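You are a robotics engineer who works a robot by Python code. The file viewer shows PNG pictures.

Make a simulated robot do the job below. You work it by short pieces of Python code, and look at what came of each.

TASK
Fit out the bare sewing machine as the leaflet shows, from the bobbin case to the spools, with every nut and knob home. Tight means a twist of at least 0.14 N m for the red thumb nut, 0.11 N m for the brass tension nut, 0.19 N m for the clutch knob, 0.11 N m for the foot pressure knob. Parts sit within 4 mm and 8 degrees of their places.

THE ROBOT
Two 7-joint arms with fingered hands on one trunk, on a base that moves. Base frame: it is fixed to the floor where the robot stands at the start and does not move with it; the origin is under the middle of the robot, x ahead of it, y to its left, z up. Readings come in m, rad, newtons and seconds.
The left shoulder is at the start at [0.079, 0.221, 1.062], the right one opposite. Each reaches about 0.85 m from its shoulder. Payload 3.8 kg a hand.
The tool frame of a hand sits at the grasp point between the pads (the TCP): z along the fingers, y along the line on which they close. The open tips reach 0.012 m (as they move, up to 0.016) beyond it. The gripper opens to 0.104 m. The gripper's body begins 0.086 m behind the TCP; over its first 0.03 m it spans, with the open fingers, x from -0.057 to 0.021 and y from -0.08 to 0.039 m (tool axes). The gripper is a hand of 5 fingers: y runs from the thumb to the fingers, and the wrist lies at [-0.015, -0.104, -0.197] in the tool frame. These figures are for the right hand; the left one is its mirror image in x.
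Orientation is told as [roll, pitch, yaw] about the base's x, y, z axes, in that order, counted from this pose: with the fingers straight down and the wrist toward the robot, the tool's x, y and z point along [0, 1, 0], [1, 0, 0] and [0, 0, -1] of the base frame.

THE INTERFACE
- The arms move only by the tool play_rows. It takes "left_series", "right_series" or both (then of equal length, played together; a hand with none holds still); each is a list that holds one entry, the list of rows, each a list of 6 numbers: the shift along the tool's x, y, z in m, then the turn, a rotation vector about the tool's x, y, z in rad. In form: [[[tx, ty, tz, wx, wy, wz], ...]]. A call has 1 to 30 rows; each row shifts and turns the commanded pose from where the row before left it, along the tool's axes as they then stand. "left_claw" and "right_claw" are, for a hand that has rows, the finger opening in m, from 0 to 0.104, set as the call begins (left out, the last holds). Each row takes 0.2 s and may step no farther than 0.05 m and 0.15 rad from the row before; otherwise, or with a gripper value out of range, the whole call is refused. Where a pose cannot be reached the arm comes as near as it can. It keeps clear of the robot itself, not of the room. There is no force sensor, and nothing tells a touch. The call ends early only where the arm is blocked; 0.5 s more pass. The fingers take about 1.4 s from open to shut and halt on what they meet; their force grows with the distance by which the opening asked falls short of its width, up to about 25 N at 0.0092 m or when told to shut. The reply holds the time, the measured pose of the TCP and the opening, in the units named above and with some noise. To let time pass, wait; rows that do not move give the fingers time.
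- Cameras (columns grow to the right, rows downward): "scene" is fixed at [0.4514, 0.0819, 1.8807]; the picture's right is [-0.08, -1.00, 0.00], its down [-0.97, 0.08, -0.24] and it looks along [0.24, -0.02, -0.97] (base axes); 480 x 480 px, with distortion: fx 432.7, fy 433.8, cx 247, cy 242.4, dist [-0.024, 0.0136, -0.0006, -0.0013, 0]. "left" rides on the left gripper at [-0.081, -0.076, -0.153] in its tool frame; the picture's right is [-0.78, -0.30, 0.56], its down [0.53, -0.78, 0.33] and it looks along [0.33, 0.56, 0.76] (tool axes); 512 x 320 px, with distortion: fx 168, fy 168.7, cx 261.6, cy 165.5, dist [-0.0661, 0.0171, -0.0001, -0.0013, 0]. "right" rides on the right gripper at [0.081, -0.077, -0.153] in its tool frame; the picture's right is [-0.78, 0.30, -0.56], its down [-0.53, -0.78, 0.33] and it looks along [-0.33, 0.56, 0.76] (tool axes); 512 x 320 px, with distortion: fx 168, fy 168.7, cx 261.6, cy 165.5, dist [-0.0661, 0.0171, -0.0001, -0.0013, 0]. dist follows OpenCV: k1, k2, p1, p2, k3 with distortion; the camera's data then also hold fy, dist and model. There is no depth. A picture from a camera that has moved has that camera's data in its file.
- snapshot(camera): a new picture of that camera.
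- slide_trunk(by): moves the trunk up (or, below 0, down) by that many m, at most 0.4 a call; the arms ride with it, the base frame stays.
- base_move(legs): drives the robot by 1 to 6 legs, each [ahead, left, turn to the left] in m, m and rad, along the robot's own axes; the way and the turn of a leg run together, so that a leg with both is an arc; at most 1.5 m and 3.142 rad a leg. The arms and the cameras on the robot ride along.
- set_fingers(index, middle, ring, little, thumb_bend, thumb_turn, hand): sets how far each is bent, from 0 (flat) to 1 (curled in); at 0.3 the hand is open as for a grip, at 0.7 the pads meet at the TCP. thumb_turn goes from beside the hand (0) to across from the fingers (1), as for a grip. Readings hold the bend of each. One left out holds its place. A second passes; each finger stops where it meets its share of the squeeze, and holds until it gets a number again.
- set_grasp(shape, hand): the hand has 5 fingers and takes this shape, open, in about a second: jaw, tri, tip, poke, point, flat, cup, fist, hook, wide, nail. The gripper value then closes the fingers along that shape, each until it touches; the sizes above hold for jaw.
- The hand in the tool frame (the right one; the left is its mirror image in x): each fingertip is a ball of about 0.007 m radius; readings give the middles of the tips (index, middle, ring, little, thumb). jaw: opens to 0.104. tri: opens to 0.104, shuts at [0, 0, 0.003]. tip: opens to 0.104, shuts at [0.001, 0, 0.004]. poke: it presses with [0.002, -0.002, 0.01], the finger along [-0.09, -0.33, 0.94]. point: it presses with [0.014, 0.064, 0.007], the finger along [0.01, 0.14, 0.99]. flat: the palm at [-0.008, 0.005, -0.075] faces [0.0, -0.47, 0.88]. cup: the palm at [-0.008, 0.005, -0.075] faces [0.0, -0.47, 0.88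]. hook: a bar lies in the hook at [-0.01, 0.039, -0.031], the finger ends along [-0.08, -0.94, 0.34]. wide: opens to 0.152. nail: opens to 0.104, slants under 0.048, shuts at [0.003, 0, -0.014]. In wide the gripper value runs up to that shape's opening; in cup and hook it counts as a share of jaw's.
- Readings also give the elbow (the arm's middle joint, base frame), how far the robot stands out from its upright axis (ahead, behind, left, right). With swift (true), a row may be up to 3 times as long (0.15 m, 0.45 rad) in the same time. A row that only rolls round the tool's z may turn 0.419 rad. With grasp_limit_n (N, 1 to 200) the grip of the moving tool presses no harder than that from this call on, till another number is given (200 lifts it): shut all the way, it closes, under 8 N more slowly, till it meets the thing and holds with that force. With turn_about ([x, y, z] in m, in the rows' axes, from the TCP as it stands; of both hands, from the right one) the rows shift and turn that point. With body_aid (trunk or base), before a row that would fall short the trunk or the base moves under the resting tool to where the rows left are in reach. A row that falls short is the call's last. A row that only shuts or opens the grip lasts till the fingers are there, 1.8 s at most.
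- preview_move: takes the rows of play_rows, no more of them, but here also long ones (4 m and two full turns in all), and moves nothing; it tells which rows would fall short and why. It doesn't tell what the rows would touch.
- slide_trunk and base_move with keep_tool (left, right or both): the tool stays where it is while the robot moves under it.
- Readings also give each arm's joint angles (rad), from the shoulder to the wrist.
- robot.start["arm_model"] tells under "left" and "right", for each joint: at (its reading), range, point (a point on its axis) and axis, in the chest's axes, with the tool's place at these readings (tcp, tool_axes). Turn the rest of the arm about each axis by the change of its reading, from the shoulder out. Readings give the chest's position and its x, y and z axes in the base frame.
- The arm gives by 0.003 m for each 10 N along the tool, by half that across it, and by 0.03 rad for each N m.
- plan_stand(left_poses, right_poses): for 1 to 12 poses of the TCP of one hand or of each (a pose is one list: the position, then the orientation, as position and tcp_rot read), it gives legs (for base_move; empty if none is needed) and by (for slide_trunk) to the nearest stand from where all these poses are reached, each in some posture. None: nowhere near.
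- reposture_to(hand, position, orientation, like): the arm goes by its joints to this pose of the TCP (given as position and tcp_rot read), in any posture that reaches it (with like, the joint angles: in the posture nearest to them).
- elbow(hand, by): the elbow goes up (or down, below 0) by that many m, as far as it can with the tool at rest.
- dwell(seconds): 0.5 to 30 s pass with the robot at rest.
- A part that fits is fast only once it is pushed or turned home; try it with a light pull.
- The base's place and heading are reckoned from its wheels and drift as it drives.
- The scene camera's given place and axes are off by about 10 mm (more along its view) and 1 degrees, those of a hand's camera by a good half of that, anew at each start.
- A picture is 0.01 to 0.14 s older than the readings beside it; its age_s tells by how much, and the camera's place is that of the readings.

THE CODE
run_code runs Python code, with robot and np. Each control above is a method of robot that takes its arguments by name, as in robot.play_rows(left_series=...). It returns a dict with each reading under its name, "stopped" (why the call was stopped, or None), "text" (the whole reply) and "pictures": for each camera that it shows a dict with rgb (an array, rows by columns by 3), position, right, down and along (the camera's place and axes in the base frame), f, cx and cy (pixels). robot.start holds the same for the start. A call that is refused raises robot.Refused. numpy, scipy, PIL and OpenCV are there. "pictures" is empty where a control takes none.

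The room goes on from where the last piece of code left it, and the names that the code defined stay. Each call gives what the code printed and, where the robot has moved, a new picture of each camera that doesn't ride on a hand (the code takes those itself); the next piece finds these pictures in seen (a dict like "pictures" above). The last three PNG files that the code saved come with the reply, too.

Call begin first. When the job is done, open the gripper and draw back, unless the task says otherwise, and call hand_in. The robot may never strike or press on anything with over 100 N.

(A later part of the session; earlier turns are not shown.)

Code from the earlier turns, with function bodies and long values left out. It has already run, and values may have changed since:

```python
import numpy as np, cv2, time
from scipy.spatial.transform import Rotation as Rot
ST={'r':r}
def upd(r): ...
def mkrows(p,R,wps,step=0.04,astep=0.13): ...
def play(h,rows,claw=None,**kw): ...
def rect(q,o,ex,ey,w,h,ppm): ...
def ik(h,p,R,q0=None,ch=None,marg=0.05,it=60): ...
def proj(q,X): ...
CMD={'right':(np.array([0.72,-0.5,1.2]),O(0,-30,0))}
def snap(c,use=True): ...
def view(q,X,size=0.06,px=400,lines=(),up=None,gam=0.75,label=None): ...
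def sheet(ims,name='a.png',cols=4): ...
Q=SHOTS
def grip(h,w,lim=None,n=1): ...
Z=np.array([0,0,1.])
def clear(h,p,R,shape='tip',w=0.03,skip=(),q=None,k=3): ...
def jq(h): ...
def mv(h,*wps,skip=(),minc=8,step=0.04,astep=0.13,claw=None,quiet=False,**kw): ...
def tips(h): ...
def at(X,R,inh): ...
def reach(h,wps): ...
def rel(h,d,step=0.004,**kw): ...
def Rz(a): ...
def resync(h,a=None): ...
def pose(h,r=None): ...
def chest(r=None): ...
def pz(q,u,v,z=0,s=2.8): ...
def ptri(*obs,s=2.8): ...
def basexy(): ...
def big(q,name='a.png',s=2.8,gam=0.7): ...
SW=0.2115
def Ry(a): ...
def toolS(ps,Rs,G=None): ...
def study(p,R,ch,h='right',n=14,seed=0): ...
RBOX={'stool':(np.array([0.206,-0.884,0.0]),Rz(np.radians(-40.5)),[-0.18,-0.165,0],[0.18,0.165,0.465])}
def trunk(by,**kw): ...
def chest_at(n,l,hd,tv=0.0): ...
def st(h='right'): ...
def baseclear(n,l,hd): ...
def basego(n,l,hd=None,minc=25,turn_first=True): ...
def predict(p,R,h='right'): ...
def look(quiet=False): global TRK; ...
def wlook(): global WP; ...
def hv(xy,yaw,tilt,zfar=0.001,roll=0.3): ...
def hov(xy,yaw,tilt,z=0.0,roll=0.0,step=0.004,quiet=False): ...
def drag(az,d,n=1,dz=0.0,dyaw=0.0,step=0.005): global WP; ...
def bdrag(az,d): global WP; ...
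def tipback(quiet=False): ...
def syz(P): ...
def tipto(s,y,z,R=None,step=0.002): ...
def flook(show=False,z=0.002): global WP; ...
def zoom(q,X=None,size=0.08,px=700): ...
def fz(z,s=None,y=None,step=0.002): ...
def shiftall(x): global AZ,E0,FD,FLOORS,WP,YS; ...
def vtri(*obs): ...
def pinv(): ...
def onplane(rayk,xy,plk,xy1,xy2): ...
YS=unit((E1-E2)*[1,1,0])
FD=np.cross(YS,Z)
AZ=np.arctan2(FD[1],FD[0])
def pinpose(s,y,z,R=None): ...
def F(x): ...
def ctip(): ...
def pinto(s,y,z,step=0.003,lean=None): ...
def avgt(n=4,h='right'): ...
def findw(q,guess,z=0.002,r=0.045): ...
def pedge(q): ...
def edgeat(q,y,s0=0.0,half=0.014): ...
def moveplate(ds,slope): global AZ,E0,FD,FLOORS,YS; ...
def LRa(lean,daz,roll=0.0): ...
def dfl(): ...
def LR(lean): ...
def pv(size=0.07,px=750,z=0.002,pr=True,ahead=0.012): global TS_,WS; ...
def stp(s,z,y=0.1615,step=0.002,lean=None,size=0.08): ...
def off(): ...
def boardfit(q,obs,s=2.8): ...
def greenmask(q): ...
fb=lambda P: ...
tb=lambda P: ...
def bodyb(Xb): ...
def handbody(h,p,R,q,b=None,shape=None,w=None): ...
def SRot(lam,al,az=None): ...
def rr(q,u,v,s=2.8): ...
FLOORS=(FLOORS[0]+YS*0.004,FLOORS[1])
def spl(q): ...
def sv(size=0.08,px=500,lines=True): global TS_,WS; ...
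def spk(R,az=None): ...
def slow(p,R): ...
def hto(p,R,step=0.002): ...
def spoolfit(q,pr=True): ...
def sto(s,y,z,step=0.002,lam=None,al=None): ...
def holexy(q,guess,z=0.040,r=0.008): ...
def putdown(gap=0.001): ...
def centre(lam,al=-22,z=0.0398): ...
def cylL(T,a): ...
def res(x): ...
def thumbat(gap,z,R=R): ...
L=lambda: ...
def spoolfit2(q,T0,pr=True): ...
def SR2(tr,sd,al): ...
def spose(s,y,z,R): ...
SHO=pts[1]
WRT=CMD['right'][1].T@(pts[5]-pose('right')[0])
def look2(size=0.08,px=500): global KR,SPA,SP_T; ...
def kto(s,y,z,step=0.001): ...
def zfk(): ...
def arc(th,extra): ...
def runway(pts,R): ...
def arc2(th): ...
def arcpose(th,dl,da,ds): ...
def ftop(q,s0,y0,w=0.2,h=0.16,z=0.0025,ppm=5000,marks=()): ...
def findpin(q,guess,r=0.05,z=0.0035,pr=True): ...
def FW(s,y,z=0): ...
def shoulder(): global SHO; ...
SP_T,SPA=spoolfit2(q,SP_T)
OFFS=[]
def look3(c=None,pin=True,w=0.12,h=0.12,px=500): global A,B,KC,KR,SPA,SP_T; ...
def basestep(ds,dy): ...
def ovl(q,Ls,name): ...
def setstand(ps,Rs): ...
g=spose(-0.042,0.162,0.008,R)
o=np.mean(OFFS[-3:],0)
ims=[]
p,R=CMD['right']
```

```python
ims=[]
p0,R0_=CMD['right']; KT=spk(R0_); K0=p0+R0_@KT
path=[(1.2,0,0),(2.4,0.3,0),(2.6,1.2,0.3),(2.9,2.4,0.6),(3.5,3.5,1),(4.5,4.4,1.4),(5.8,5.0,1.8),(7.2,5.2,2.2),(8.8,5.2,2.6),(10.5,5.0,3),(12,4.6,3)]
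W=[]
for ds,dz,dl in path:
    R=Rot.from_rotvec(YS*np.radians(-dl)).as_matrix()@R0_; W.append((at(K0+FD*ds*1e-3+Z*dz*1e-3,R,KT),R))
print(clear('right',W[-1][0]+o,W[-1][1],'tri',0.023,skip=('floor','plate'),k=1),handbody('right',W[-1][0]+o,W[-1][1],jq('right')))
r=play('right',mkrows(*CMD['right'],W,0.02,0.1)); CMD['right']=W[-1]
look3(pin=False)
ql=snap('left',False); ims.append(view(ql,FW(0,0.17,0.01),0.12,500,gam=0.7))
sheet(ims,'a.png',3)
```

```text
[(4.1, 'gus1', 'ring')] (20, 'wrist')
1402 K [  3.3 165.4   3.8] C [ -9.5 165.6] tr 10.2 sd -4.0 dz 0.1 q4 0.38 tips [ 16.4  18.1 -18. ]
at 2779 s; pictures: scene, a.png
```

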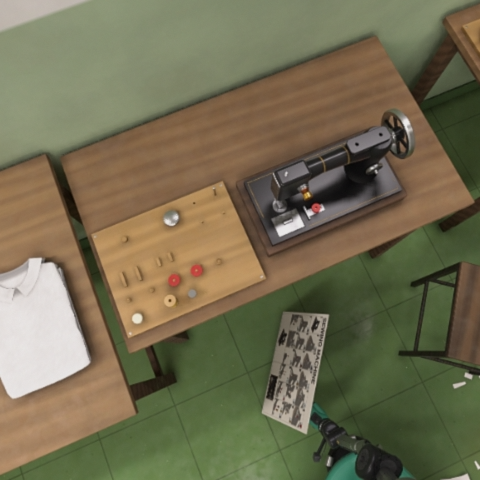

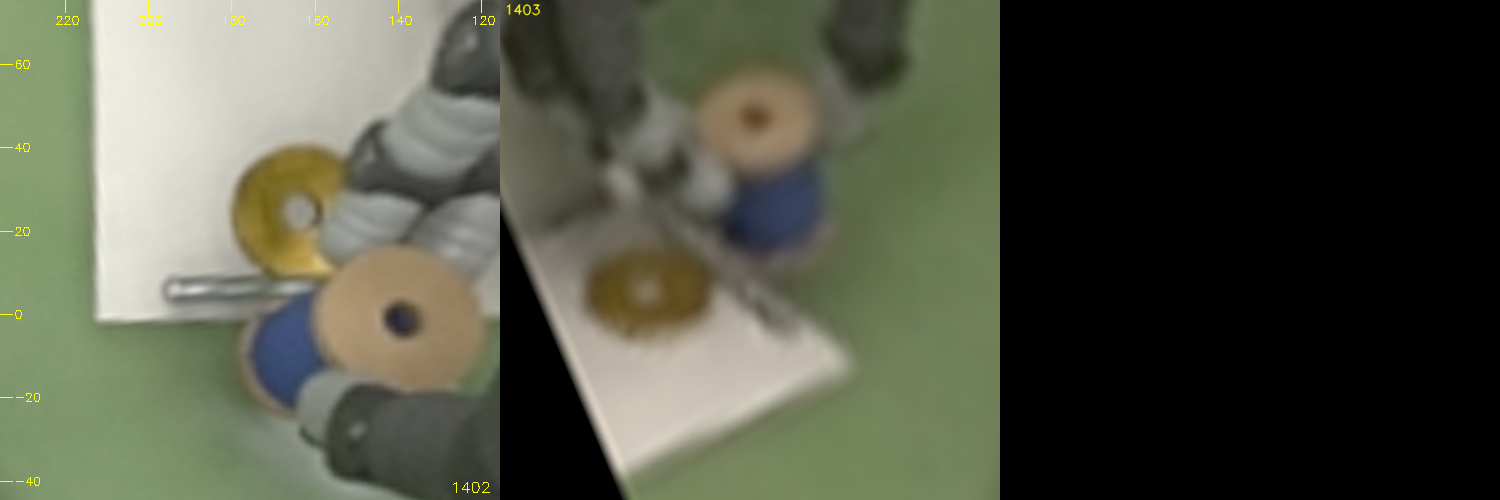

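```python
ims=[]
p0,R0_=CMD['right']; KT=spk(R0_); K0=p0+R0_@KT
W=[]
for ds,dy,dz,dl in [(-1,2,0,0.5),(-1,5,-0.5,1.5),(1,6,-0.6,2),(3,6,-0.6,2.5),(5,6,-0.6,3),(7,6,-0.6,3.5),(8.5,6,-0.6,4)]:
    R=Rot.from_rotvec(YS*np.radians(-dl)).as_matrix()@R0_; W.append((at(K0+(FD*ds+YS*dy+Z*dz)*1e-3,R,KT),R))
print(clear('right',W[-1][0]+o,W[-1][1],'tri',0.023,skip=('floor','plate'),k=1),handbody('right',W[-1][0]+o,W[-1][1],jq('right')),np.linalg.norm(W[-1][0]+o+W[-1][1]@WRT-SHO))
r=play('right',mkrows(*CMD['right'],W,0.02,0.1)); CMD['right']=W[-1]
look3(pin=False)
p,R=CMD['right']; hto(p-FD*0.004,R,0.002); R2=SR2(11,0,-22); hto(spose(-0.02,0.165,0.03,R2),R2,0.005); upd(robot.dwell(seconds=1)); look3(c=[0.02,0.17],pin=False)
sheet(ims,'a.png',3)
```

```text
[(6.2, 'gus1', 'ring')] (9, 'wrist') 0.6230824572317043
1404 K [ 11.4 170.9   3.5] C [ -1.5 171. ] tr 6.7 sd -3.7 dz 1.4 q4 0.18 tips [ 16.4  19.  -18.5] 
1405 K [-21.5 172.1  31.5] C [-34.3 172. ] tr 10.4 sd 2.0 dz 0.5 q4 0.86 tips [ 16.   19.4 -18.5]
at 2786 s; pictures: scene, a.png
```

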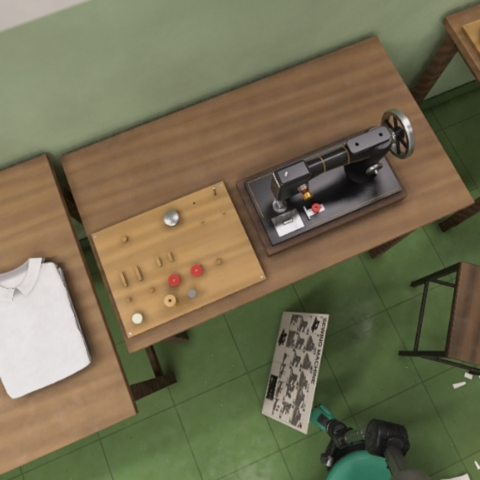

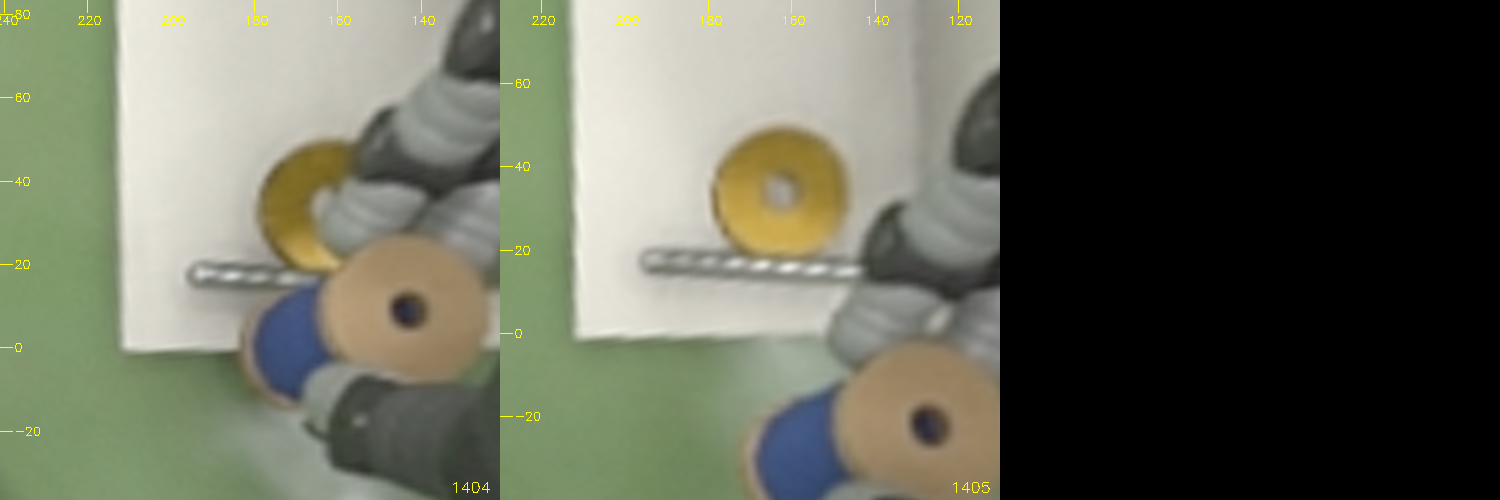

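```python
def gripB(depth=0.067,slack=10,yoff=0.0):
    s=0.3-depth; a=np.radians(30+slack); z=np.array([np.sin(a),0,-np.cos(a)]); x=np.array([0,1.,0]); y=np.cross(z,x)
    return np.array([-s*0.5,yoff,s*0.866])-z*0.0035,np.c_[x,y,z]
GB=gripB(0.067,10,0.004); pg,Rg=toolS(*FLOORS,GB); print(pg,np.degrees(AZ),pg+Rg@WRT)
for n,l,hd in [(-0.30,-0.22,47),(-0.26,-0.38,45),(-0.22,-0.36,40),(-0.26,-0.34,35),(-0.24,-0.40,50),(-0.2,-0.3,30)]:
    ch=chest_at(n,l,hd,0); sh=np.array([n,l,0])+Rz(np.radians(hd))@[0.154,-0.221,0.871]
    s=study(pg,Rg,ch,n=8)
    print(n,l,hd,baseclear(n,l,hd),'L %.3f'%np.linalg.norm(pg+Rg@WRT-sh),'stool %.3f'%np.linalg.norm(np.array([0.15,-0.76,0.7])-sh),s[:2], handbody('right',pg,Rg,s[0][1],b=(n,l,np.radians(hd))) if s else None)
```

```text
[ 0.2929 -0.2489  0.2045] 51.937857751354606 [ 0.1748 -0.4209  0.2886]
-0.3 -0.22 47 [(110, 'plate'), (149, 'gus1')] L 0.640 stool 0.561 [] None
-0.26 -0.38 45 [(68, 'redstool'), (180, 'stool')] L 0.607 stool 0.401 [((-5, 'sheet', 'little'), array([ 0.43,  0.  ,  0.55,  0.71, -0.87,  0.93,  0.52]), array([ 0.01, -0.44,  0.57])), ((-5, 'sheet', 'little'), array([ 0.41,  0.04,  0.45,  0.71, -0.75,  0.91,  0.48]), array([ 0.01, -0.45,  0.57]))] (-34, 'arm')
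-0.22 -0.36 40 [(104, 'redstool'), (153, 'plate')] L 0.598 stool 0.387 [((-5, 'sheet', 'little'), array([ 0.35, -0.06,  0.48,  0.81, -0.91,  0.93,  0.51]), array([ 0.01, -0.45,  0.57])), ((-5, 'sheet', 'little'), array([ 0.33, -0.01,  0.36,  0.81, -0.76,  0.9 ,  0.46]), array([ 0.02, -0.46,  0.57]))] (-95, 'arm')
-0.26 -0.34 35 [(142, 'redstool'), (177, 'plate')] L 0.610 stool 0.401 [((-5, 'sheet', 'little'), array([ 0.49,  0.02,  0.41,  0.66, -0.92,  0.94,  0.52]), array([ 0.01, -0.44,  0.57])), ((-5, 'sheet', 'little'), array([ 0.46,  0.14,  0.08,  0.66, -0.51,  0.87,  0.42]), array([ 0.02, -0.47,  0.58]))] (-26, 'arm')
-0.24 -0.4 50 [(33, 'redstool'), (164, 'stool')] L 0.601 stool 0.396 [((-5, 'sheet', 'little'), array([ 0.37, -0.05,  0.62,  0.78, -0.86,  0.93,  0.51]), array([ 0.01, -0.45,  0.57])), ((-5, 'sheet', 'little'), array([ 0.37, -0.05,  0.63,  0.78, -0.87,  0.93,  0.51]), array([ 0.01, -0.44,  0.57]))] (-58, 'arm')
-0.2 -0.3 30 [(110, 'plate'), (148, 'sheet')] L 0.597 stool 0.400 [((-5, 'sheet', 'little'), array([ 0.33, -0.03,  0.36,  0.82, -0.95,  0.97,  0.53]), array([ 0.01, -0.43,  0.57])), ((-5, 'sheet', 'little'), array([ 0.3 ,  0.1 ,  0.06,  0.82, -0.58,  0.88,  0.42]), array([ 0.02, -0.46,  0.58]))] (-141, 'arm')
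at 2786 s; pictures: none, as the robot has not moved
```

```python
R=CMD['right'][1]
W=[(spose(-0.045,0.15,0.10,R),R),(spose(-0.055,0.10,0.20,R),R),(spose(-0.06,0.03,0.33,R),R),(spose(-0.04,0.0,0.42,R),R)]
print([handbody('right',*w,ik('right',*w)[0]) for w in W])
mv('right',*W,step=0.02,minc=10); st('right')
q=snap('right',False); spoolfit2(q,SP_T)
for n,l,hd in [(-0.275,-0.345,40),(-0.28,-0.37,43),(-0.285,-0.36,43),(-0.27,-0.32,37)]:
    ch=chest_at(n,l,hd,0); sh=np.array([n,l,0])+Rz(np.radians(hd))@[0.154,-0.221,0.871]; s=study(pg,Rg,ch,n=6)
    print(n,l,hd,baseclear(n,l,hd),'L %.3f'%np.linalg.norm(pg+Rg@WRT-sh), [handbody('right',pg,Rg,k[1],b=(n,l,np.radians(hd))) for k in s[:2]])
big(q,'a.png');
```

```text
[(21, 'cam'), (91, 'cam'), (160, 'cam'), (191, 'cam')]
OFF [-0.0027  0.0053  0.0032] [-0.0039  0.0032  0.0001]
time_s: 2790.9
left_position: [-0.2131, 0.162, 0.4394]
left_tcp_rot: [-2.617, 1.212, -1.013]
left_grip_width: 0.0046
left_shape: tip
left_bend: [0.68, 0.93, 0.95, 0.96, 0.69, 1.0]
left_fingertips: [[-0.0012, 0.0092, 0.004], [0.0084, -0.0038, -0.047], [0.0259, -0.0073, -0.0551], [0.0358, -0.0081, -0.
mv right (21.9, 'gus1', 'mid') (423.3, 'cam', 'index')
[ 0.223 -0.334  0.464] [-1.5 11.6 29.1] [ 0.79  2.13 -1.55  2.31 -0.41 -0.37  2.25] elb [ 0.14 -0.46  0.99] [(202, 'sheet', 'index'), (267, 'stool', 'palm')] 0.8897
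  spool top [-2.8  1.4 -0.6] axis [0.   0.01 1.  ] trailing 10.7 side 2.9 sc 8.6 low z 422.5
-0.275 -0.345 40 [(119, 'redstool'), (186, 'plate')] L 0.613 [(-18, 'arm'), (-21, 'arm')]
-0.28 -0.37 43 [(85, 'redstool'), (197, 'stool')] L 0.613 [(-1, 'arm'), (-6, 'arm')]
-0.285 -0.36 43 [(95, 'redstool'), (198, 'plate')] L 0.615 [(-1, 'arm'), (-6, 'arm')]
-0.27 -0.32 37 [(155, 'redstool'), (172, 'plate')] L 0.613 [(-33, 'arm'), (-35, 'arm')]
at 2791 s; pictures: scene, a.png
```

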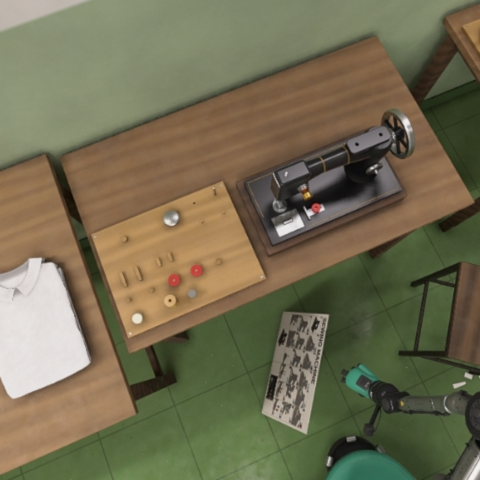

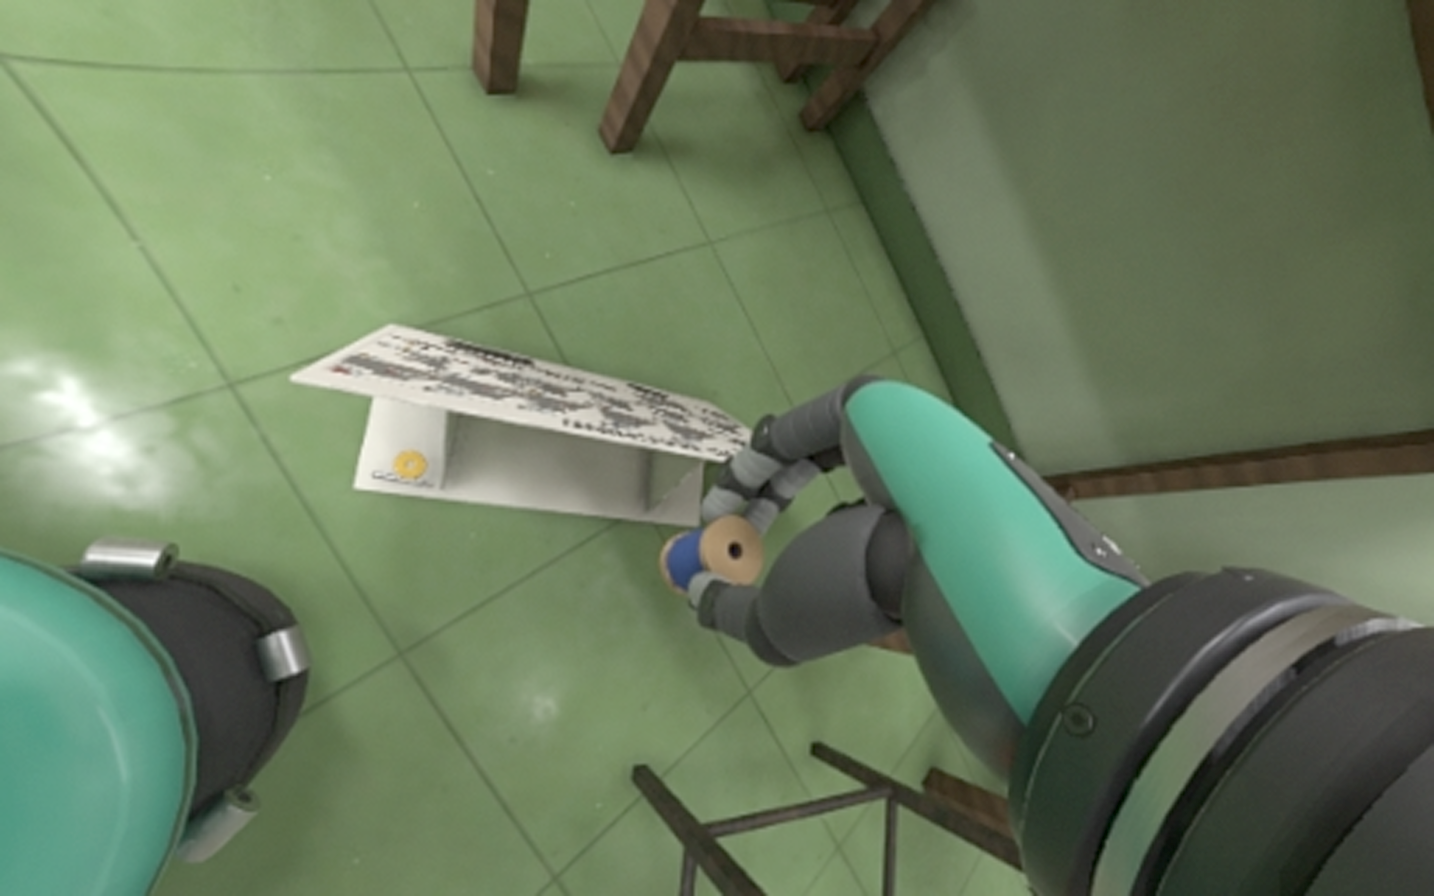

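```python
GB=gripB(0.067,8,0.004); pg,Rg=toolS(*FLOORS,GB); Wr=pg+Rg@WRT; print(Wr)
for hd in (40,45,50):
  for bx,by in [(0.34,-0.33),(0.36,-0.28),(0.31,-0.38),(0.37,-0.22),(0.33,-0.30)]:
    n,l=(Wr-Rz(np.radians(hd))@[bx,by,0])[:2]
    ch=chest_at(n,l,hd,0); sh=np.array([n,l,0])+Rz(np.radians(hd))@[0.154,-0.221,0.871]; qq,e=ik('right',pg,Rg,[0.5,0.2,0,0.5,-0.5,0.9,0.4],ch)
    print(hd,bx,by,'base %.3f %.3f'%(n,l),baseclear(n,l,hd)[0],'L %.3f'%np.linalg.norm(Wr-sh),'e %.4f'%e,qq.round(2),'stool %.2f'%np.linalg.norm(np.array([0.17,-0.74,0.7])-sh), round(float(bodyb(np.array([[bx,by,Wr[2]]]))[0]-0.048),3))
```

```text
[ 0.1767 -0.4184  0.2959]
40 0.34 -0.33 base -0.296 -0.384 (80, 'redstool') L 0.614 e 0.0000 [ 0.54  0.17  0.07  0.6  -0.44  0.79  0.42] stool 0.39 0.137
40 0.36 -0.28 base -0.279 -0.435 (29, 'redstool') L 0.614 e 0.0001 [ 0.57  0.08  0.07  0.61 -0.45  0.73  0.35] stool 0.35 0.128
40 0.31 -0.38 base -0.305 -0.327 (138, 'redstool') L 0.617 e 0.0000 [ 0.51  0.25  0.08  0.55 -0.43  0.88  0.47] stool 0.44 0.152
40 0.37 -0.22 base -0.248 -0.488 (-23, 'redstool') L 0.614 e 0.0000 [ 0.59 -0.03  0.1   0.6  -0.45  0.69  0.24] stool 0.30 0.107
40 0.33 -0.3 base -0.269 -0.401 (64, 'redstool') L 0.607 e 0.0000 [ 0.47  0.12  0.07  0.71 -0.44  0.74  0.38] stool 0.37 0.112
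45 0.34 -0.33 base -0.297 -0.425 (23, 'redstool') L 0.614 e 0.0000 [ 0.54  0.15  0.12  0.6  -0.4   0.77  0.38] stool 0.38 0.137
45 0.36 -0.28 base -0.276 -0.475 (-27, 'redstool') L 0.614 e 0.0001 [ 0.57  0.06  0.13  0.61 -0.41  0.71  0.3 ] stool 0.33 0.128
45 0.31 -0.38 base -0.311 -0.369 (79, 'redstool') L 0.617 e 0.0000 [ 0.51  0.24  0.13  0.55 -0.39  0.85  0.44] stool 0.43 0.152
45 0.37 -0.22 base -0.240 -0.524 (-76, 'redstool') L 0.614 e 0.0000 [ 0.59 -0.05  0.16  0.6  -0.41  0.68  0.19] stool 0.28 0.107
45 0.33 -0.3 base -0.269 -0.440 (9, 'redstool') L 0.607 e 0.0000 [ 0.47  0.09  0.13  0.71 -0.4   0.72  0.35] stool 0.35 0.112
50 0.34 -0.33 base -0.295 -0.467 (-33, 'redstool') L 0.614 e 0.0000 [ 0.54  0.13  0.18  0.6  -0.36  0.74  0.35] stool 0.36 0.137
50 0.36 -0.28 base -0.269 -0.514 (-81, 'redstool') L 0.614 e 0.0002 [ 0.57  0.04  0.2   0.61 -0.37  0.7   0.26] stool 0.31 0.128
50 0.31 -0.38 base -0.314 -0.412 (22, 'redstool') L 0.617 e 0.0000 [ 0.51  0.22  0.18  0.56 -0.35  0.82  0.42] stool 0.41 0.152
50 0.37 -0.22 base -0.230 -0.560 (-110, 'redstool') L 0.614 e 0.0000 [ 0.6  -0.08  0.23  0.6  -0.38  0.68  0.14] stool 0.27 0.107
50 0.33 -0.3 base -0.265 -0.478 (-45, 'redstool') L 0.607 e 0.0001 [ 0.47  0.07  0.19  0.71 -0.36  0.7   0.31] stool 0.34 0.112
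at 2791 s; pictures: none, as the robot has not moved
```

```python
trunk(0.12); st('right'); st('left')
basego(-0.28,-0.345,40); st('right')
R=SR2(0,0,-75); SPOOLS=np.array([0.19,-0.76]); 
def spoolpose(xy,z,R): return at(np.r_[xy,z],R,SP_T+SPA*0.04)
g=spoolpose(SPOOLS,0.52,R); print(g,predict(g,R))
mv('right',(g,R),step=0.025,astep=0.08); st('right'); q=snap('right',False); SP_T,SPA=spoolfit2(q,SP_T); big(q,'a.png');
```

```text
trunk (np.float64(0.0557), np.float64(1.0384), np.float64(16.9)) [-0.121, 0.336] stands [0.668, 0.39, 0.388, 0.565]
[ 0.222 -0.334  0.584] [-1.4 11.6 29. ] [ 0.68  1.91 -1.5   2.16  0.09 -0.4   1.78] elb [ 0.12 -0.51  1.09] [(276, 'table', 'little'), (289, 'apron', 'little')] 1.0384
[-0.148  0.238  0.637] [-121.5   72.5  -47. ] [ 1.21  0.38 -1.13  0.42  1.79 -2.01  0.34] elb [-0.3   0.23  0.87] [(411, 'side', 'cam'), (487, 'sideleg', 'cam')] 1.0384
base clr (110, 'plate')
None [-0.304 -0.218  0.698]
None [-0.279 -0.345  0.691]
[ 0.226 -0.525  0.584] [-1.7 11.4 22. ] [ 0.68  1.91 -1.5   2.16  0.09 -0.41  1.78] elb [ 0.1  -0.69  1.09] [(158, 'stool', 'thumb'), (273, 'table', 'little')] 1.0384
[ 0.19   -0.7572  0.5596] (np.float64(0.0), array([ 1.26,  2.08, -2.38,  1.87, -0.58, -0.49,  2.84]), array([ 0.02, -0.73,  1.08]), [(86, 'stool', 'mid'), (341, 'table', 'index')])
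mv right (86.1, 'stool', 'mid') (575.9, 'cam', 'index')
[ 0.191 -0.757  0.56 ] [  0.7   1.  -23.1] [ 1.3   2.1  -2.4   1.87 -0.57 -0.48  2.8 ] elb [ 0.01 -0.73  1.08] [(87, 'stool', 'mid'), (342, 'table', 'index')] 1.0389
  spool top [-3.   1.4 -0.6] axis [0.   0.01 1.  ] trailing -0.5 side 0.6 sc 8.6 low z 520.0
at 2799 s; pictures: scene, a.png
```

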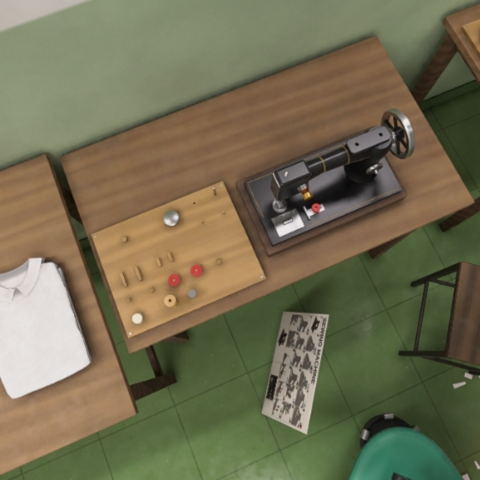

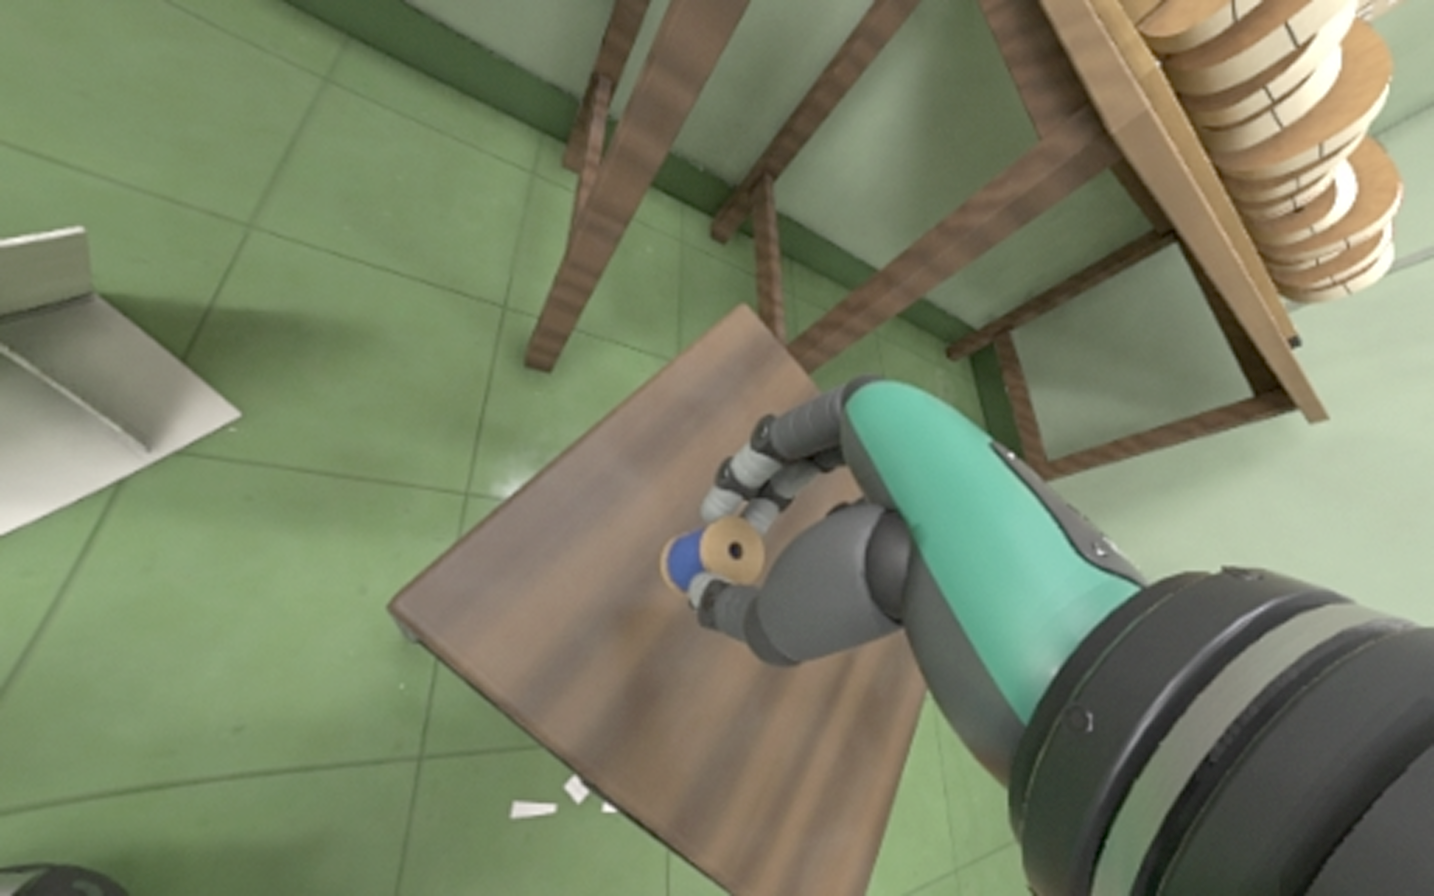

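```python
qa=q; R=CMD['right'][1]
mv('right',(spoolpose(SPOOLS+[0.01,-0.02],0.48,R),R),step=0.012); qb=snap('right',False); big(qb,'a.png')
print(pz(qa,389,605,0.455),pz(qa,744,304,0.455))
for P in ([0.169,-0.635,0.455],[0.419,-0.838,0.455]): print((proj(qb,np.array(P))+0.5)*2.8-0.5)
```

```text
mv right (46.0, 'stool', 'mid') (741.3, 'cam', 'index')
[ 0.1741 -0.6416  0.455 ] [ 0.4274 -0.8494  0.455 ]
[288.2964 643.5128]
[739.1006 280.3506]
at 2800 s; pictures: scene, a.png
```

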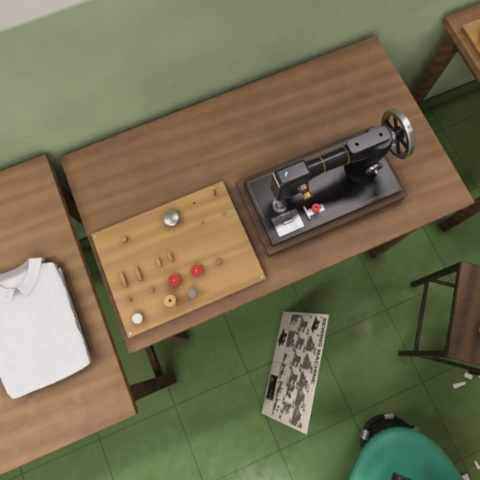

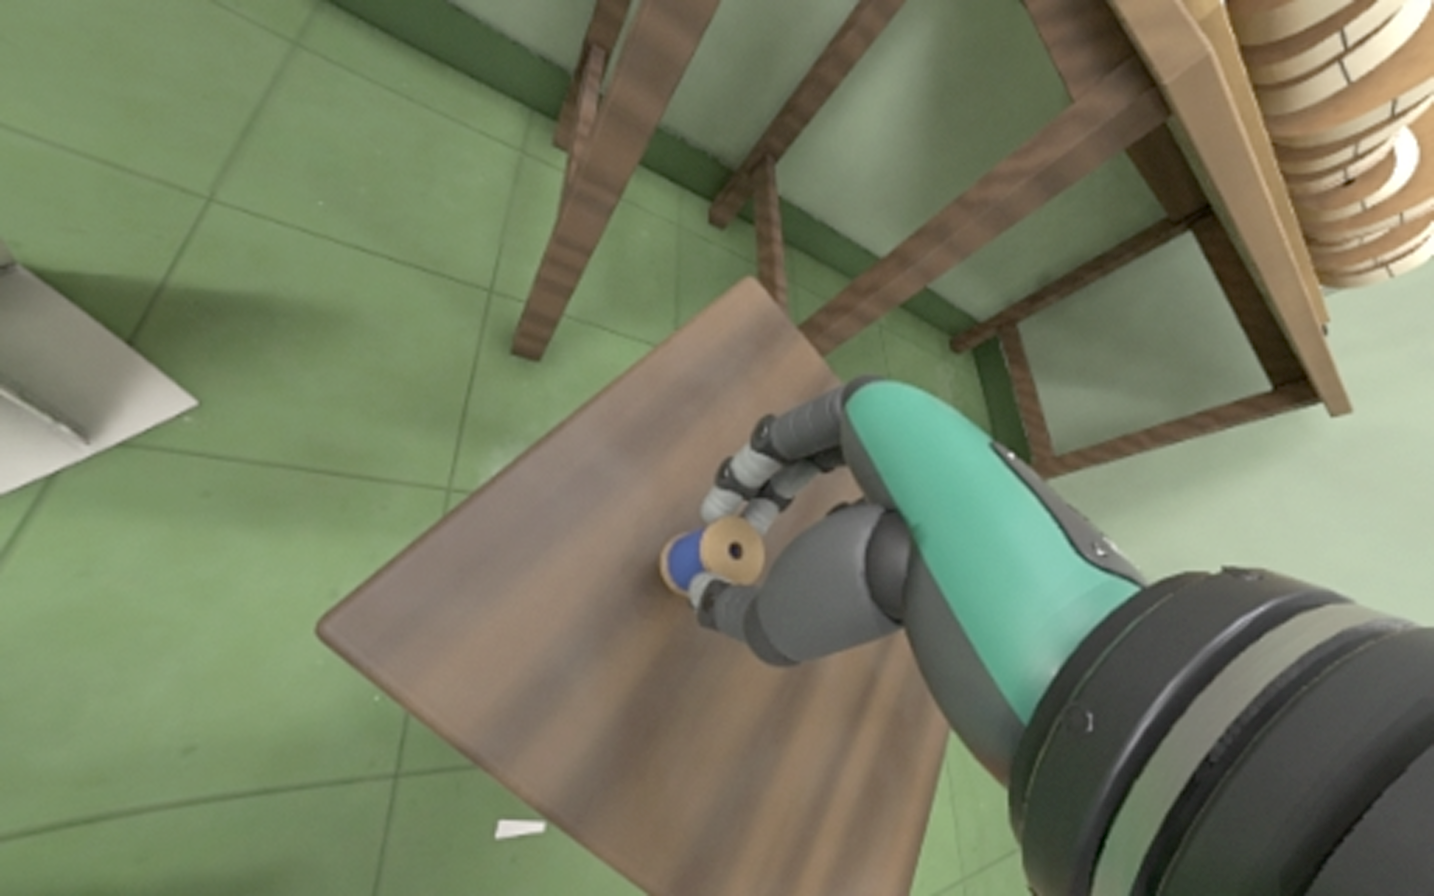

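```python
print(ptri((qa,388,605),(qb,316,628)),ptri((qa,744,304),(qb,751,277)))
def planez(qa,qb,c,r,zs):
    out=[]
    for z in zs:
        o_=np.array([c[0]+r,c[1]+r,z]); f=lambda q:(lambda g:g-cv2.GaussianBlur(g,(0,0),12))(cv2.GaussianBlur(rect(q,o_,np.array([0,-1.,0]),np.array([-1.,0,0]),2*r,2*r,1500).astype(np.float32).sum(2),(0,0),1.5))
        a,b=f(qa),f(qb); out.append((a*b).sum()/np.sqrt((a*a).sum()*(b*b).sum()))
    return round(float(zs[int(np.argmax(out))]),4),round(float(max(out)),3)
zs=np.arange(0.43,0.48,0.001)
for c in ((0.17,-0.68),(0.11,-0.78),(0.25,-0.72),(0.08,-0.85)): print(c,planez(qa,qb,c,0.03,zs))
```

```text
[ 0.1744 -0.641   0.4503] [ 0.4248 -0.8476  0.4575]
(0.17, -0.68) (0.444, 0.785)
(0.11, -0.78) (0.438, 0.868)
(0.25, -0.72) (0.466, 0.923)
(0.08, -0.85) (0.453, 0.961)
at 2800 s; pictures: none, as the robot has not moved
```

```python
R=CMD['right'][1]; xy=SPOOLS+[0.01,-0.02]; hto(spoolpose(xy,0.468,R),R,0.004)
q=snap('right',False); T0,a0=spoolfit2(q,SP_T,False); z0=np.mean([snap('right',False)['vp'][2] for _ in range(3)])-CMD['right'][0][2]; print(z0)
for z in np.arange(0.466,0.4439,-0.002):
    hto(spoolpose(xy,z,R),R,0.002); q=snap('right',False); T,a=spoolfit2(q,SP_T,False); lag=q['vp'][2]-CMD['right'][0][2]-z0
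    print('%.3f'%z,'lag %.1f'%(lag*1e3),((T-T0)*1e3).round(2),(a-a0).round(3),(tips('right')[[0,1,4],2]*1e3).round(1))
    if np.linalg.norm(T-T0)>0.0005 or np.linalg.norm(a-a0)>0.03 or lag>0.0018: break
sheet([view(q,q['vp']-Z*0.02,0.1,500,gam=0.7)],'a.png',1)
```

```text
0.013662432951727643
0.466 lag 2.0 [ 0.   -0.02  0.  ] [0. 0. 0.] [3.  4.3 3. ]
at 2802 s; pictures: scene, a.png
```

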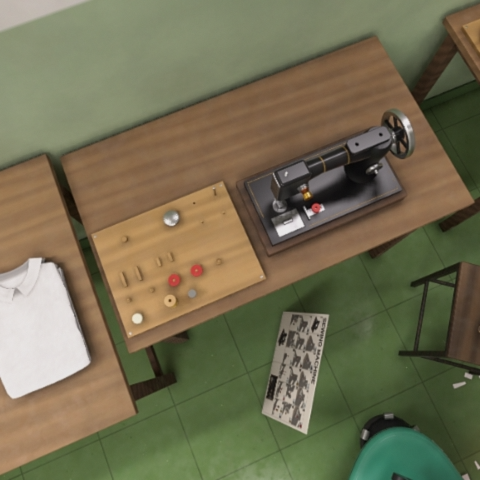

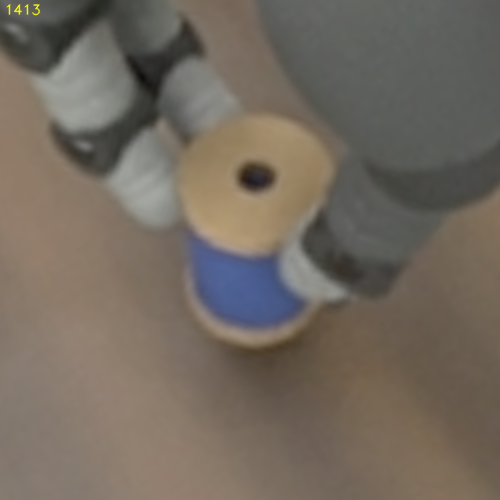

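```python
print(ST['r']['text'][:1800]); st('right'); print(CMD['right'][0], q['vp'], pose('right')[0])
print(robot.preview_move(right_series=[[[0,0,0.01,0,0,0]]])['text'][:600])
```

```text
time_s: 2801.5
left_position: [-0.0849, 0.0638, 0.6383]
left_tcp_rot: [-2.114, 1.265, -0.659]
left_grip_width: 0.0046
left_shape: tip
left_bend: [0.68, 0.93, 0.95, 0.96, 0.69, 1.0]
left_fingertips: [[-0.0012, 0.0092, 0.004], [0.0084, -0.0038, -0.047], [0.0259, -0.0073, -0.0551], [0.0358, -0.0081, -0.0626], [-0.0002, -0.01, 0.0026]]
left_joint angles: [1.208, 0.384, -1.131, 0.431, 1.796, -2.011, 0.34]
left_elbow: [-0.2373, 0.0271, 0.8665]
right_position: [0.4162, -0.6933, 0.5203]
right_tcp_rot: [0.003, 0.018, -0.127]
right_grip_width: 0.0213
right_shape: tri
right_bend: [0.64, 0.62, 1.0, 1.0, 0.63, 1.0]
right_fingertips: [[0.0093, 0.016, 0.003], [-0.0085, 0.0182, 0.0043], [-0.0252, -0.0048, -0.0647], [-0.037, -0.0056, -0.0708], [0.0001, -0.0168, 0.003]]
right_joint angles: [1.415, 1.934, -2.571, 1.681, -0.654, -0.496, 2.998]
right_elbow: [0.2481, -0.6907, 1.0418]
right joints allow a turn about the tool's z of: [3.142, 0.0]
trunk travel left (down, up): [-0.121, 0.336]
robot x, y, heading: [-0.1653, -0.412, 0.971]
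stands out: [0.668, 0.364, 0.388, 0.699]
chest position: [-0.1355, -0.3651, 1.0389]
chest axes: [[0.537, 0.7923, -0.2896], [-0.8278, 0.561, 0.0001], [0.1626, 0.2397, 0.9571]]
[ 0.202 -0.776  0.52 ] [  0.2   1.  -23.3] [ 1.42  1.93 -2.57  1.68 -0.65 -0.5   3.  ] elb [ 0.04 -0.73  1.04] [(48, 'stool', 'mid'), (336, 'legFR', 'index')] 1.0389
[ 0.2001 -0.7772  0.5055] [ 0.202  -0.776   0.5211] [ 0.2022 -0.776   0.5203]
right hand would fall short: row 1 (row 1: joint 3, 7 at its end (1 is at the shoulder); short by 0.011 m and 0.0 rad; another posture of the arm reaches the last pose; with body_aid the robot looks for a place from which the rows are in reach)
right fingertips at the last pose, as now bent (base frame): [[0.432, -0.686, 0.507], [0.432, -0.704, 0.506], [0.409, -0.717, 0.575], [0.406, -0.729, 0.581], [0.399, -0.691, 0.507]]
at 2802 s; pictures: scene
```

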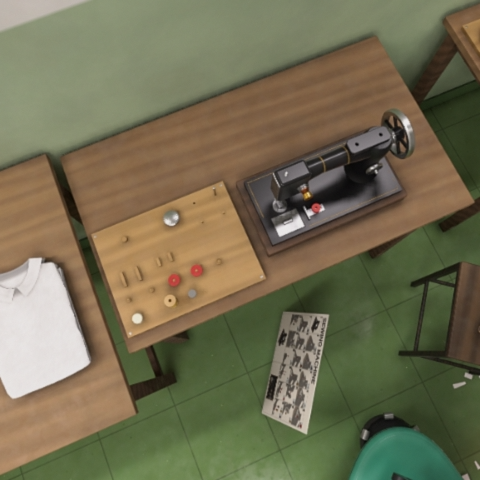

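```python
r=upd(robot.elbow(hand='right',by=-0.15)); st('right'); print(resync('right',snap('right',False)))
print(robot.preview_move(right_series=[[[0,0,0.04,0,0,0]]])['text'][:200])
```

```text
[ 0.202 -0.776  0.52 ] [  0.2   1.  -23.3] [ 1.42  1.93 -2.57  1.68 -0.65 -0.5   3.  ] elb [ 0.04 -0.73  1.04] [(48, 'stool', 'mid'), (336, 'legFR', 'index')] 1.0389
(array([ 1.8,  1.2, 15.6]), array([ 0.0069, -0.0014,  0.0059]))
right hand would fall short: row 1 (row 1: joint 3, 7 at its end (1 is at the shoulder); short by 0.041 m and 0.0 rad; another posture of the arm reaches the last pose; with body_aid the robot looks f
at 2802 s; pictures: scene
```

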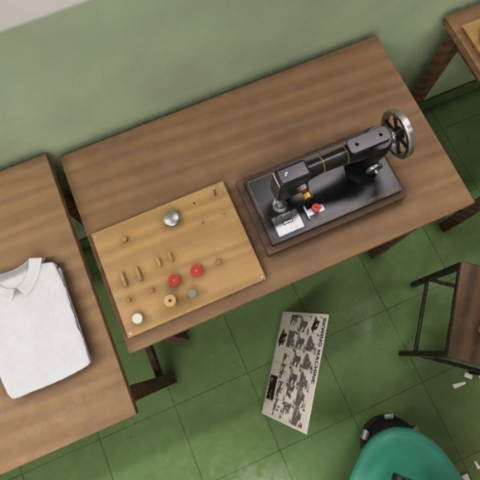

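```python
for al in (-60,-45,-30,-15):
    R=SR2(0,0,al); print(al,reach('right',[(spoolpose(xy,0.485,R),R),(spoolpose(xy,0.44,R),R)]),predict(spoolpose(xy,0.45,R),R)[:3])
```

```text
-60 False (np.float64(0.035), array([ 1.34,  1.84, -2.57,  1.65, -0.83, -0.52,  3.  ]), array([ 0.07, -0.72,  1.04]))
-45 False (np.float64(0.0492), array([ 1.34,  1.86, -2.57,  1.64, -1.1 , -0.5 ,  3.  ]), array([ 0.06, -0.72,  1.04]))
-30 False (np.float64(0.0632), array([ 1.25,  1.78, -2.57,  1.61, -1.29, -0.61,  3.  ]), array([ 0.08, -0.71,  1.03]))
-15 False (np.float64(0.0727), array([ 1.1 ,  1.66, -2.57,  1.53, -1.45, -0.78,  3.  ]), array([ 0.1 , -0.69,  1.02]))
at 2802 s; pictures: scene
```

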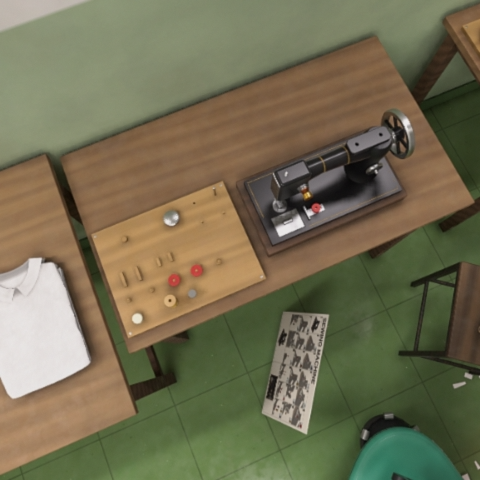

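```python
R=SR2(0,0,-75); mv('right',(spoolpose(SPOOLS+[0.01,0.03],0.56,R),R),step=0.02); st('right')
for k in range(2):
    r=upd(robot.elbow(hand='right',by=-0.12)); st('right')
print(study(spoolpose(xy,0.455,R),R,chest())[:6])
```

```text
mv right (59.0, 'stool', 'mid') (714.7, 'cam', 'index')
[ 0.2   -0.728  0.598] [  0.1   0.6 -22.9] [ 1.09  2.16 -2.15  2.04 -0.39 -0.53  2.66] elb [ 0.01 -0.72  1.11] [(127, 'stool', 'mid'), (325, 'table', 'index')] 1.0389
[ 0.201 -0.728  0.599] [  0.1   0.6 -22.9] [ 1.72  2.52 -2.33  2.04  0.22 -0.48  1.56] elb [-0.12 -0.74  1.04] [(126, 'stool', 'index'), (325, 'table', 'index')] 1.0389
[ 0.201 -0.728  0.599] [  0.1   0.6 -23.1] [ 1.76  2.55 -2.34  2.04  0.26 -0.49  1.49] elb [-0.13 -0.74  1.03] [(126, 'stool', 'mid'), (324, 'table', 'index')] 1.0391
[((338, 'legFR', 'index'), array([-1.05,  0.67,  0.51,  1.59,  0.04, -0.29,  1.6 ]), array([-0.1 , -0.74,  0.95])), ((338, 'legFR', 'index'), array([-0.49,  0.1 ,  1.01,  1.59,  0.7 , -0.63,  0.04]), array([-0.18, -0.62,  0.81])), ((338, 'legFR', 'index'), array([-0.1 , -0.06,  1.37,  1.59,  0.61, -0.86, -0.4 ]), array([-0.14, -0.53,  0.75])), ((338, 'legFR', 'index'), array([-0.78,  0.35,  0.74,  1.59,  0.6 , -0.42,  0.58]), array([-0.16, -0.69,  0.88])), ((338, 'legFR', 'index'), array([-0.87,  0.45,  0.66,  1.59,  0.48, -0.36,  0.85]), array([-0.15, -0.71,  0.91])), ((338, 'legFR', 'index'), array([-0.69,  0.26,  0.82,  1.59,  0.66, -0.49,  0.38]), array([-0.17, -0.67,  0.86]))]
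at 2807 s; pictures: scene
```

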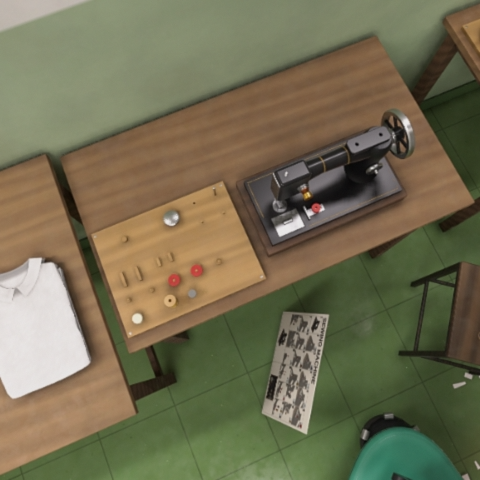

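```python
print(resync('right',snap('right',False)))
R=SR2(0,0,-75)
for xy_ in ((0.2,-0.78),(0.2,-0.75),(0.23,-0.77),(0.17,-0.76)):
    print(xy_,reach('right',[(spoolpose(xy_,0.5,R),R),(spoolpose(xy_,0.44,R),R)]),predict(spoolpose(xy_,0.445,R),R)[:3])
b=basexy()
for tv in (0.06,0.0):
    ch=chest_at(b[0],b[1],np.degrees(b[2]),tv); print(tv,ik('right',spoolpose((0.2,-0.76),0.445,R),R,jq('right'),ch,marg=0.0))
```

```text
(array([ 0.7, -0.4, -0.2]), array([-0.0013, -0.0006, -0.0004]))
(0.2, -0.78) False (np.float64(0.0086), array([ 2.2 ,  2.57, -2.57,  1.56,  0.37, -0.31,  1.12]), array([-0.12, -0.73,  0.93]))
(0.2, -0.75) False (np.float64(0.0174), array([ 2.18,  2.57, -2.57,  1.66,  0.32, -0.39,  1.19]), array([-0.12, -0.73,  0.93]))
(0.23, -0.77) False (np.float64(0.0003), array([ 2.3 ,  2.57, -2.57,  1.53,  0.38, -0.36,  1.06]), array([-0.11, -0.72,  0.91]))
(0.17, -0.76) False (np.float64(0.0259), array([ 2.08,  2.57, -2.57,  1.68,  0.28, -0.33,  1.27]), array([-0.13, -0.73,  0.95]))
0.06 (array([ 1.9437,  2.5635, -2.435 ,  1.8531,  0.1699, -0.3209,  1.5075]), np.float64(7.582922132777776e-05))
0.0 (array([ 1.6034,  2.5656, -2.25  ,  2.0173, -0.2525, -0.2075,  2.1877]), np.float64(0.00017171490808101544))
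at 2807 s; pictures: scene
```

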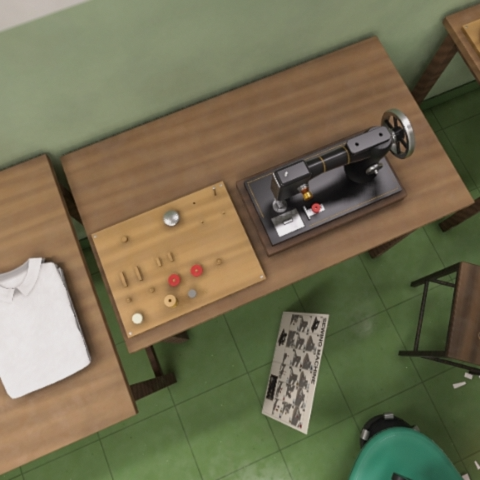

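```python
rel('right',[0,0,0.035],step=0.01); trunk(-0.09); st('right'); print(resync('right',snap('right',False)))
xy=np.array([0.2,-0.765]); print(reach('right',[(spoolpose(xy,0.48,R),R),(spoolpose(xy,0.44,R),R)]),predict(spoolpose(xy,0.445,R),R)[:3])
```

```text
trunk (np.float64(0.1016), np.float64(0.9298), np.float64(26.79)) [-0.031, 0.426] stands [0.662, 0.364, 0.45, 0.66]
[ 0.199 -0.726  0.543] [  0.1   0.6 -22.9] [ 1.46  2.56 -2.18  2.15 -0.09 -0.31  2.09] elb [-0.07 -0.7   1.02] [(71, 'stool', 'index'), (336, 'table', 'index')] 0.9298
(array([0.3, 0.2, 0.2]), array([ 0.0001, -0.0005, -0.0001]))
True (np.float64(0.0), array([ 1.71,  2.48, -2.36,  1.92, -0.2 , -0.26,  2.08]), array([-0.07, -0.71,  0.96]))
at 2810 s; pictures: scene
```

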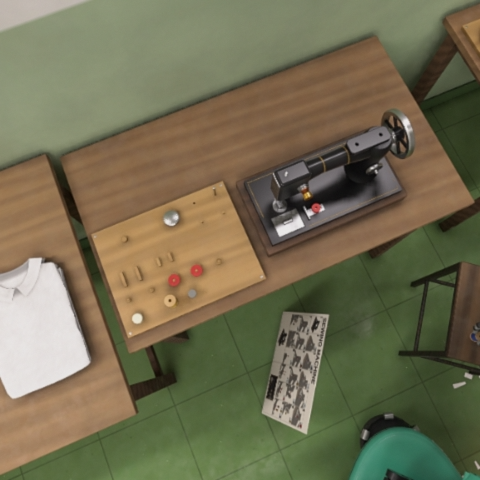

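```python
hto(spoolpose(xy,0.485,R),R,0.01); hto(spoolpose(xy,0.468,R),R,0.004)
q=snap('right',False); T0,a0=spoolfit2(q,SP_T,False); z0=q['vp'][2]-CMD['right'][0][2]; print(z0)
for z in np.arange(0.466,0.4439,-0.002):
    hto(spoolpose(xy,z,R),R,0.002); q=snap('right',False); T,a=spoolfit2(q,SP_T,False); lag=q['vp'][2]-CMD['right'][0][2]-z0
    print('%.3f'%z,'lag %.1f'%(lag*1e3),((T-T0)*1e3).round(2),(a-a0).round(3),(tips('right')[[0,1,4],2]*1e3).round(1),jq('right').round(2))
    if np.linalg.norm(T-T0)>0.0005 or np.linalg.norm(a-a0)>0.03 or lag>0.002: break
sheet([view(q,q['vp']-Z*0.02,0.1,500,gam=0.7)],'a.png',1)
```

```text
-3.274044168899426e-05
0.466 lag 0.5 [-0.14  0.02 -0.  ] [0. 0. 0.] [4.1 3.  3.3] [ 1.62  2.51 -2.3   1.96 -0.14 -0.24  2.06]
0.464 lag 1.1 [-0.89  0.41 -0.08] [0.05  0.    0.001] [4.1 3.  3. ] [ 1.63  2.51 -2.3   1.96 -0.15 -0.24  2.06]
at 2814 s; pictures: scene, a.png
```

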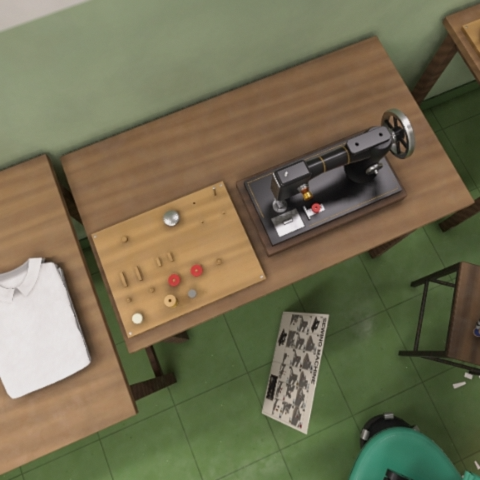

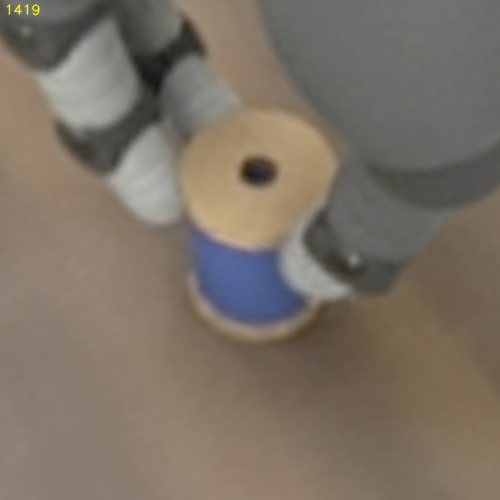

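```python
hto(spoolpose(xy,0.4628,R),R,0.002); q=snap('right',False); T1,a1=spoolfit2(q,SP_T,False); lag=q['vp'][2]-CMD['right'][0][2]-z0
print('lag %.1f'%(lag*1e3),((T1-T0)*1e3).round(2),(a1-a0).round(3),(tips('right')[[0,1,4],2]*1e3).round(1))
ims=[view(q,q['vp']-Z*0.02,0.1,500,gam=0.7)]
if lag>0.001 or np.linalg.norm(T1-T)>0.0002:
    hto(spoolpose(xy,0.4645,R),R,0.002); grip('right',0.05,200); q=snap('right',False); ims.append(view(q,q['vp']-Z*0.02,0.1,500,gam=0.7)); 
    rel('right',[0,0,0.05],step=0.01); q2=snap('right',False); ims.append(view(q2,q['vp']-Z*0.02,0.1,500,gam=0.7))
    for z in (0.495,0.5,0.505,0.51): print(z,holexy(q,np.r_[xy,0],z,0.012),holexy(q2,np.r_[xy,0],z,0.012))
sheet(ims,'a.png',3)
```

```text
lag 2.4 [-1.03  0.91 -0.18] [ 0.05  -0.01   0.001] [2.4 3.  3. ]
0.495 [ 0.2024 -0.774   0.495 ] [ 0.2022 -0.7722  0.495 ]
0.5 [ 0.2013 -0.7705  0.5   ] [ 0.2013 -0.7695  0.5   ]
0.505 [ 0.2001 -0.767   0.505 ] [ 0.2004 -0.7668  0.505 ]
0.51 [ 0.199  -0.7635  0.51  ] [ 0.1995 -0.7642  0.51  ]
at 2818 s; pictures: scene, a.png
```

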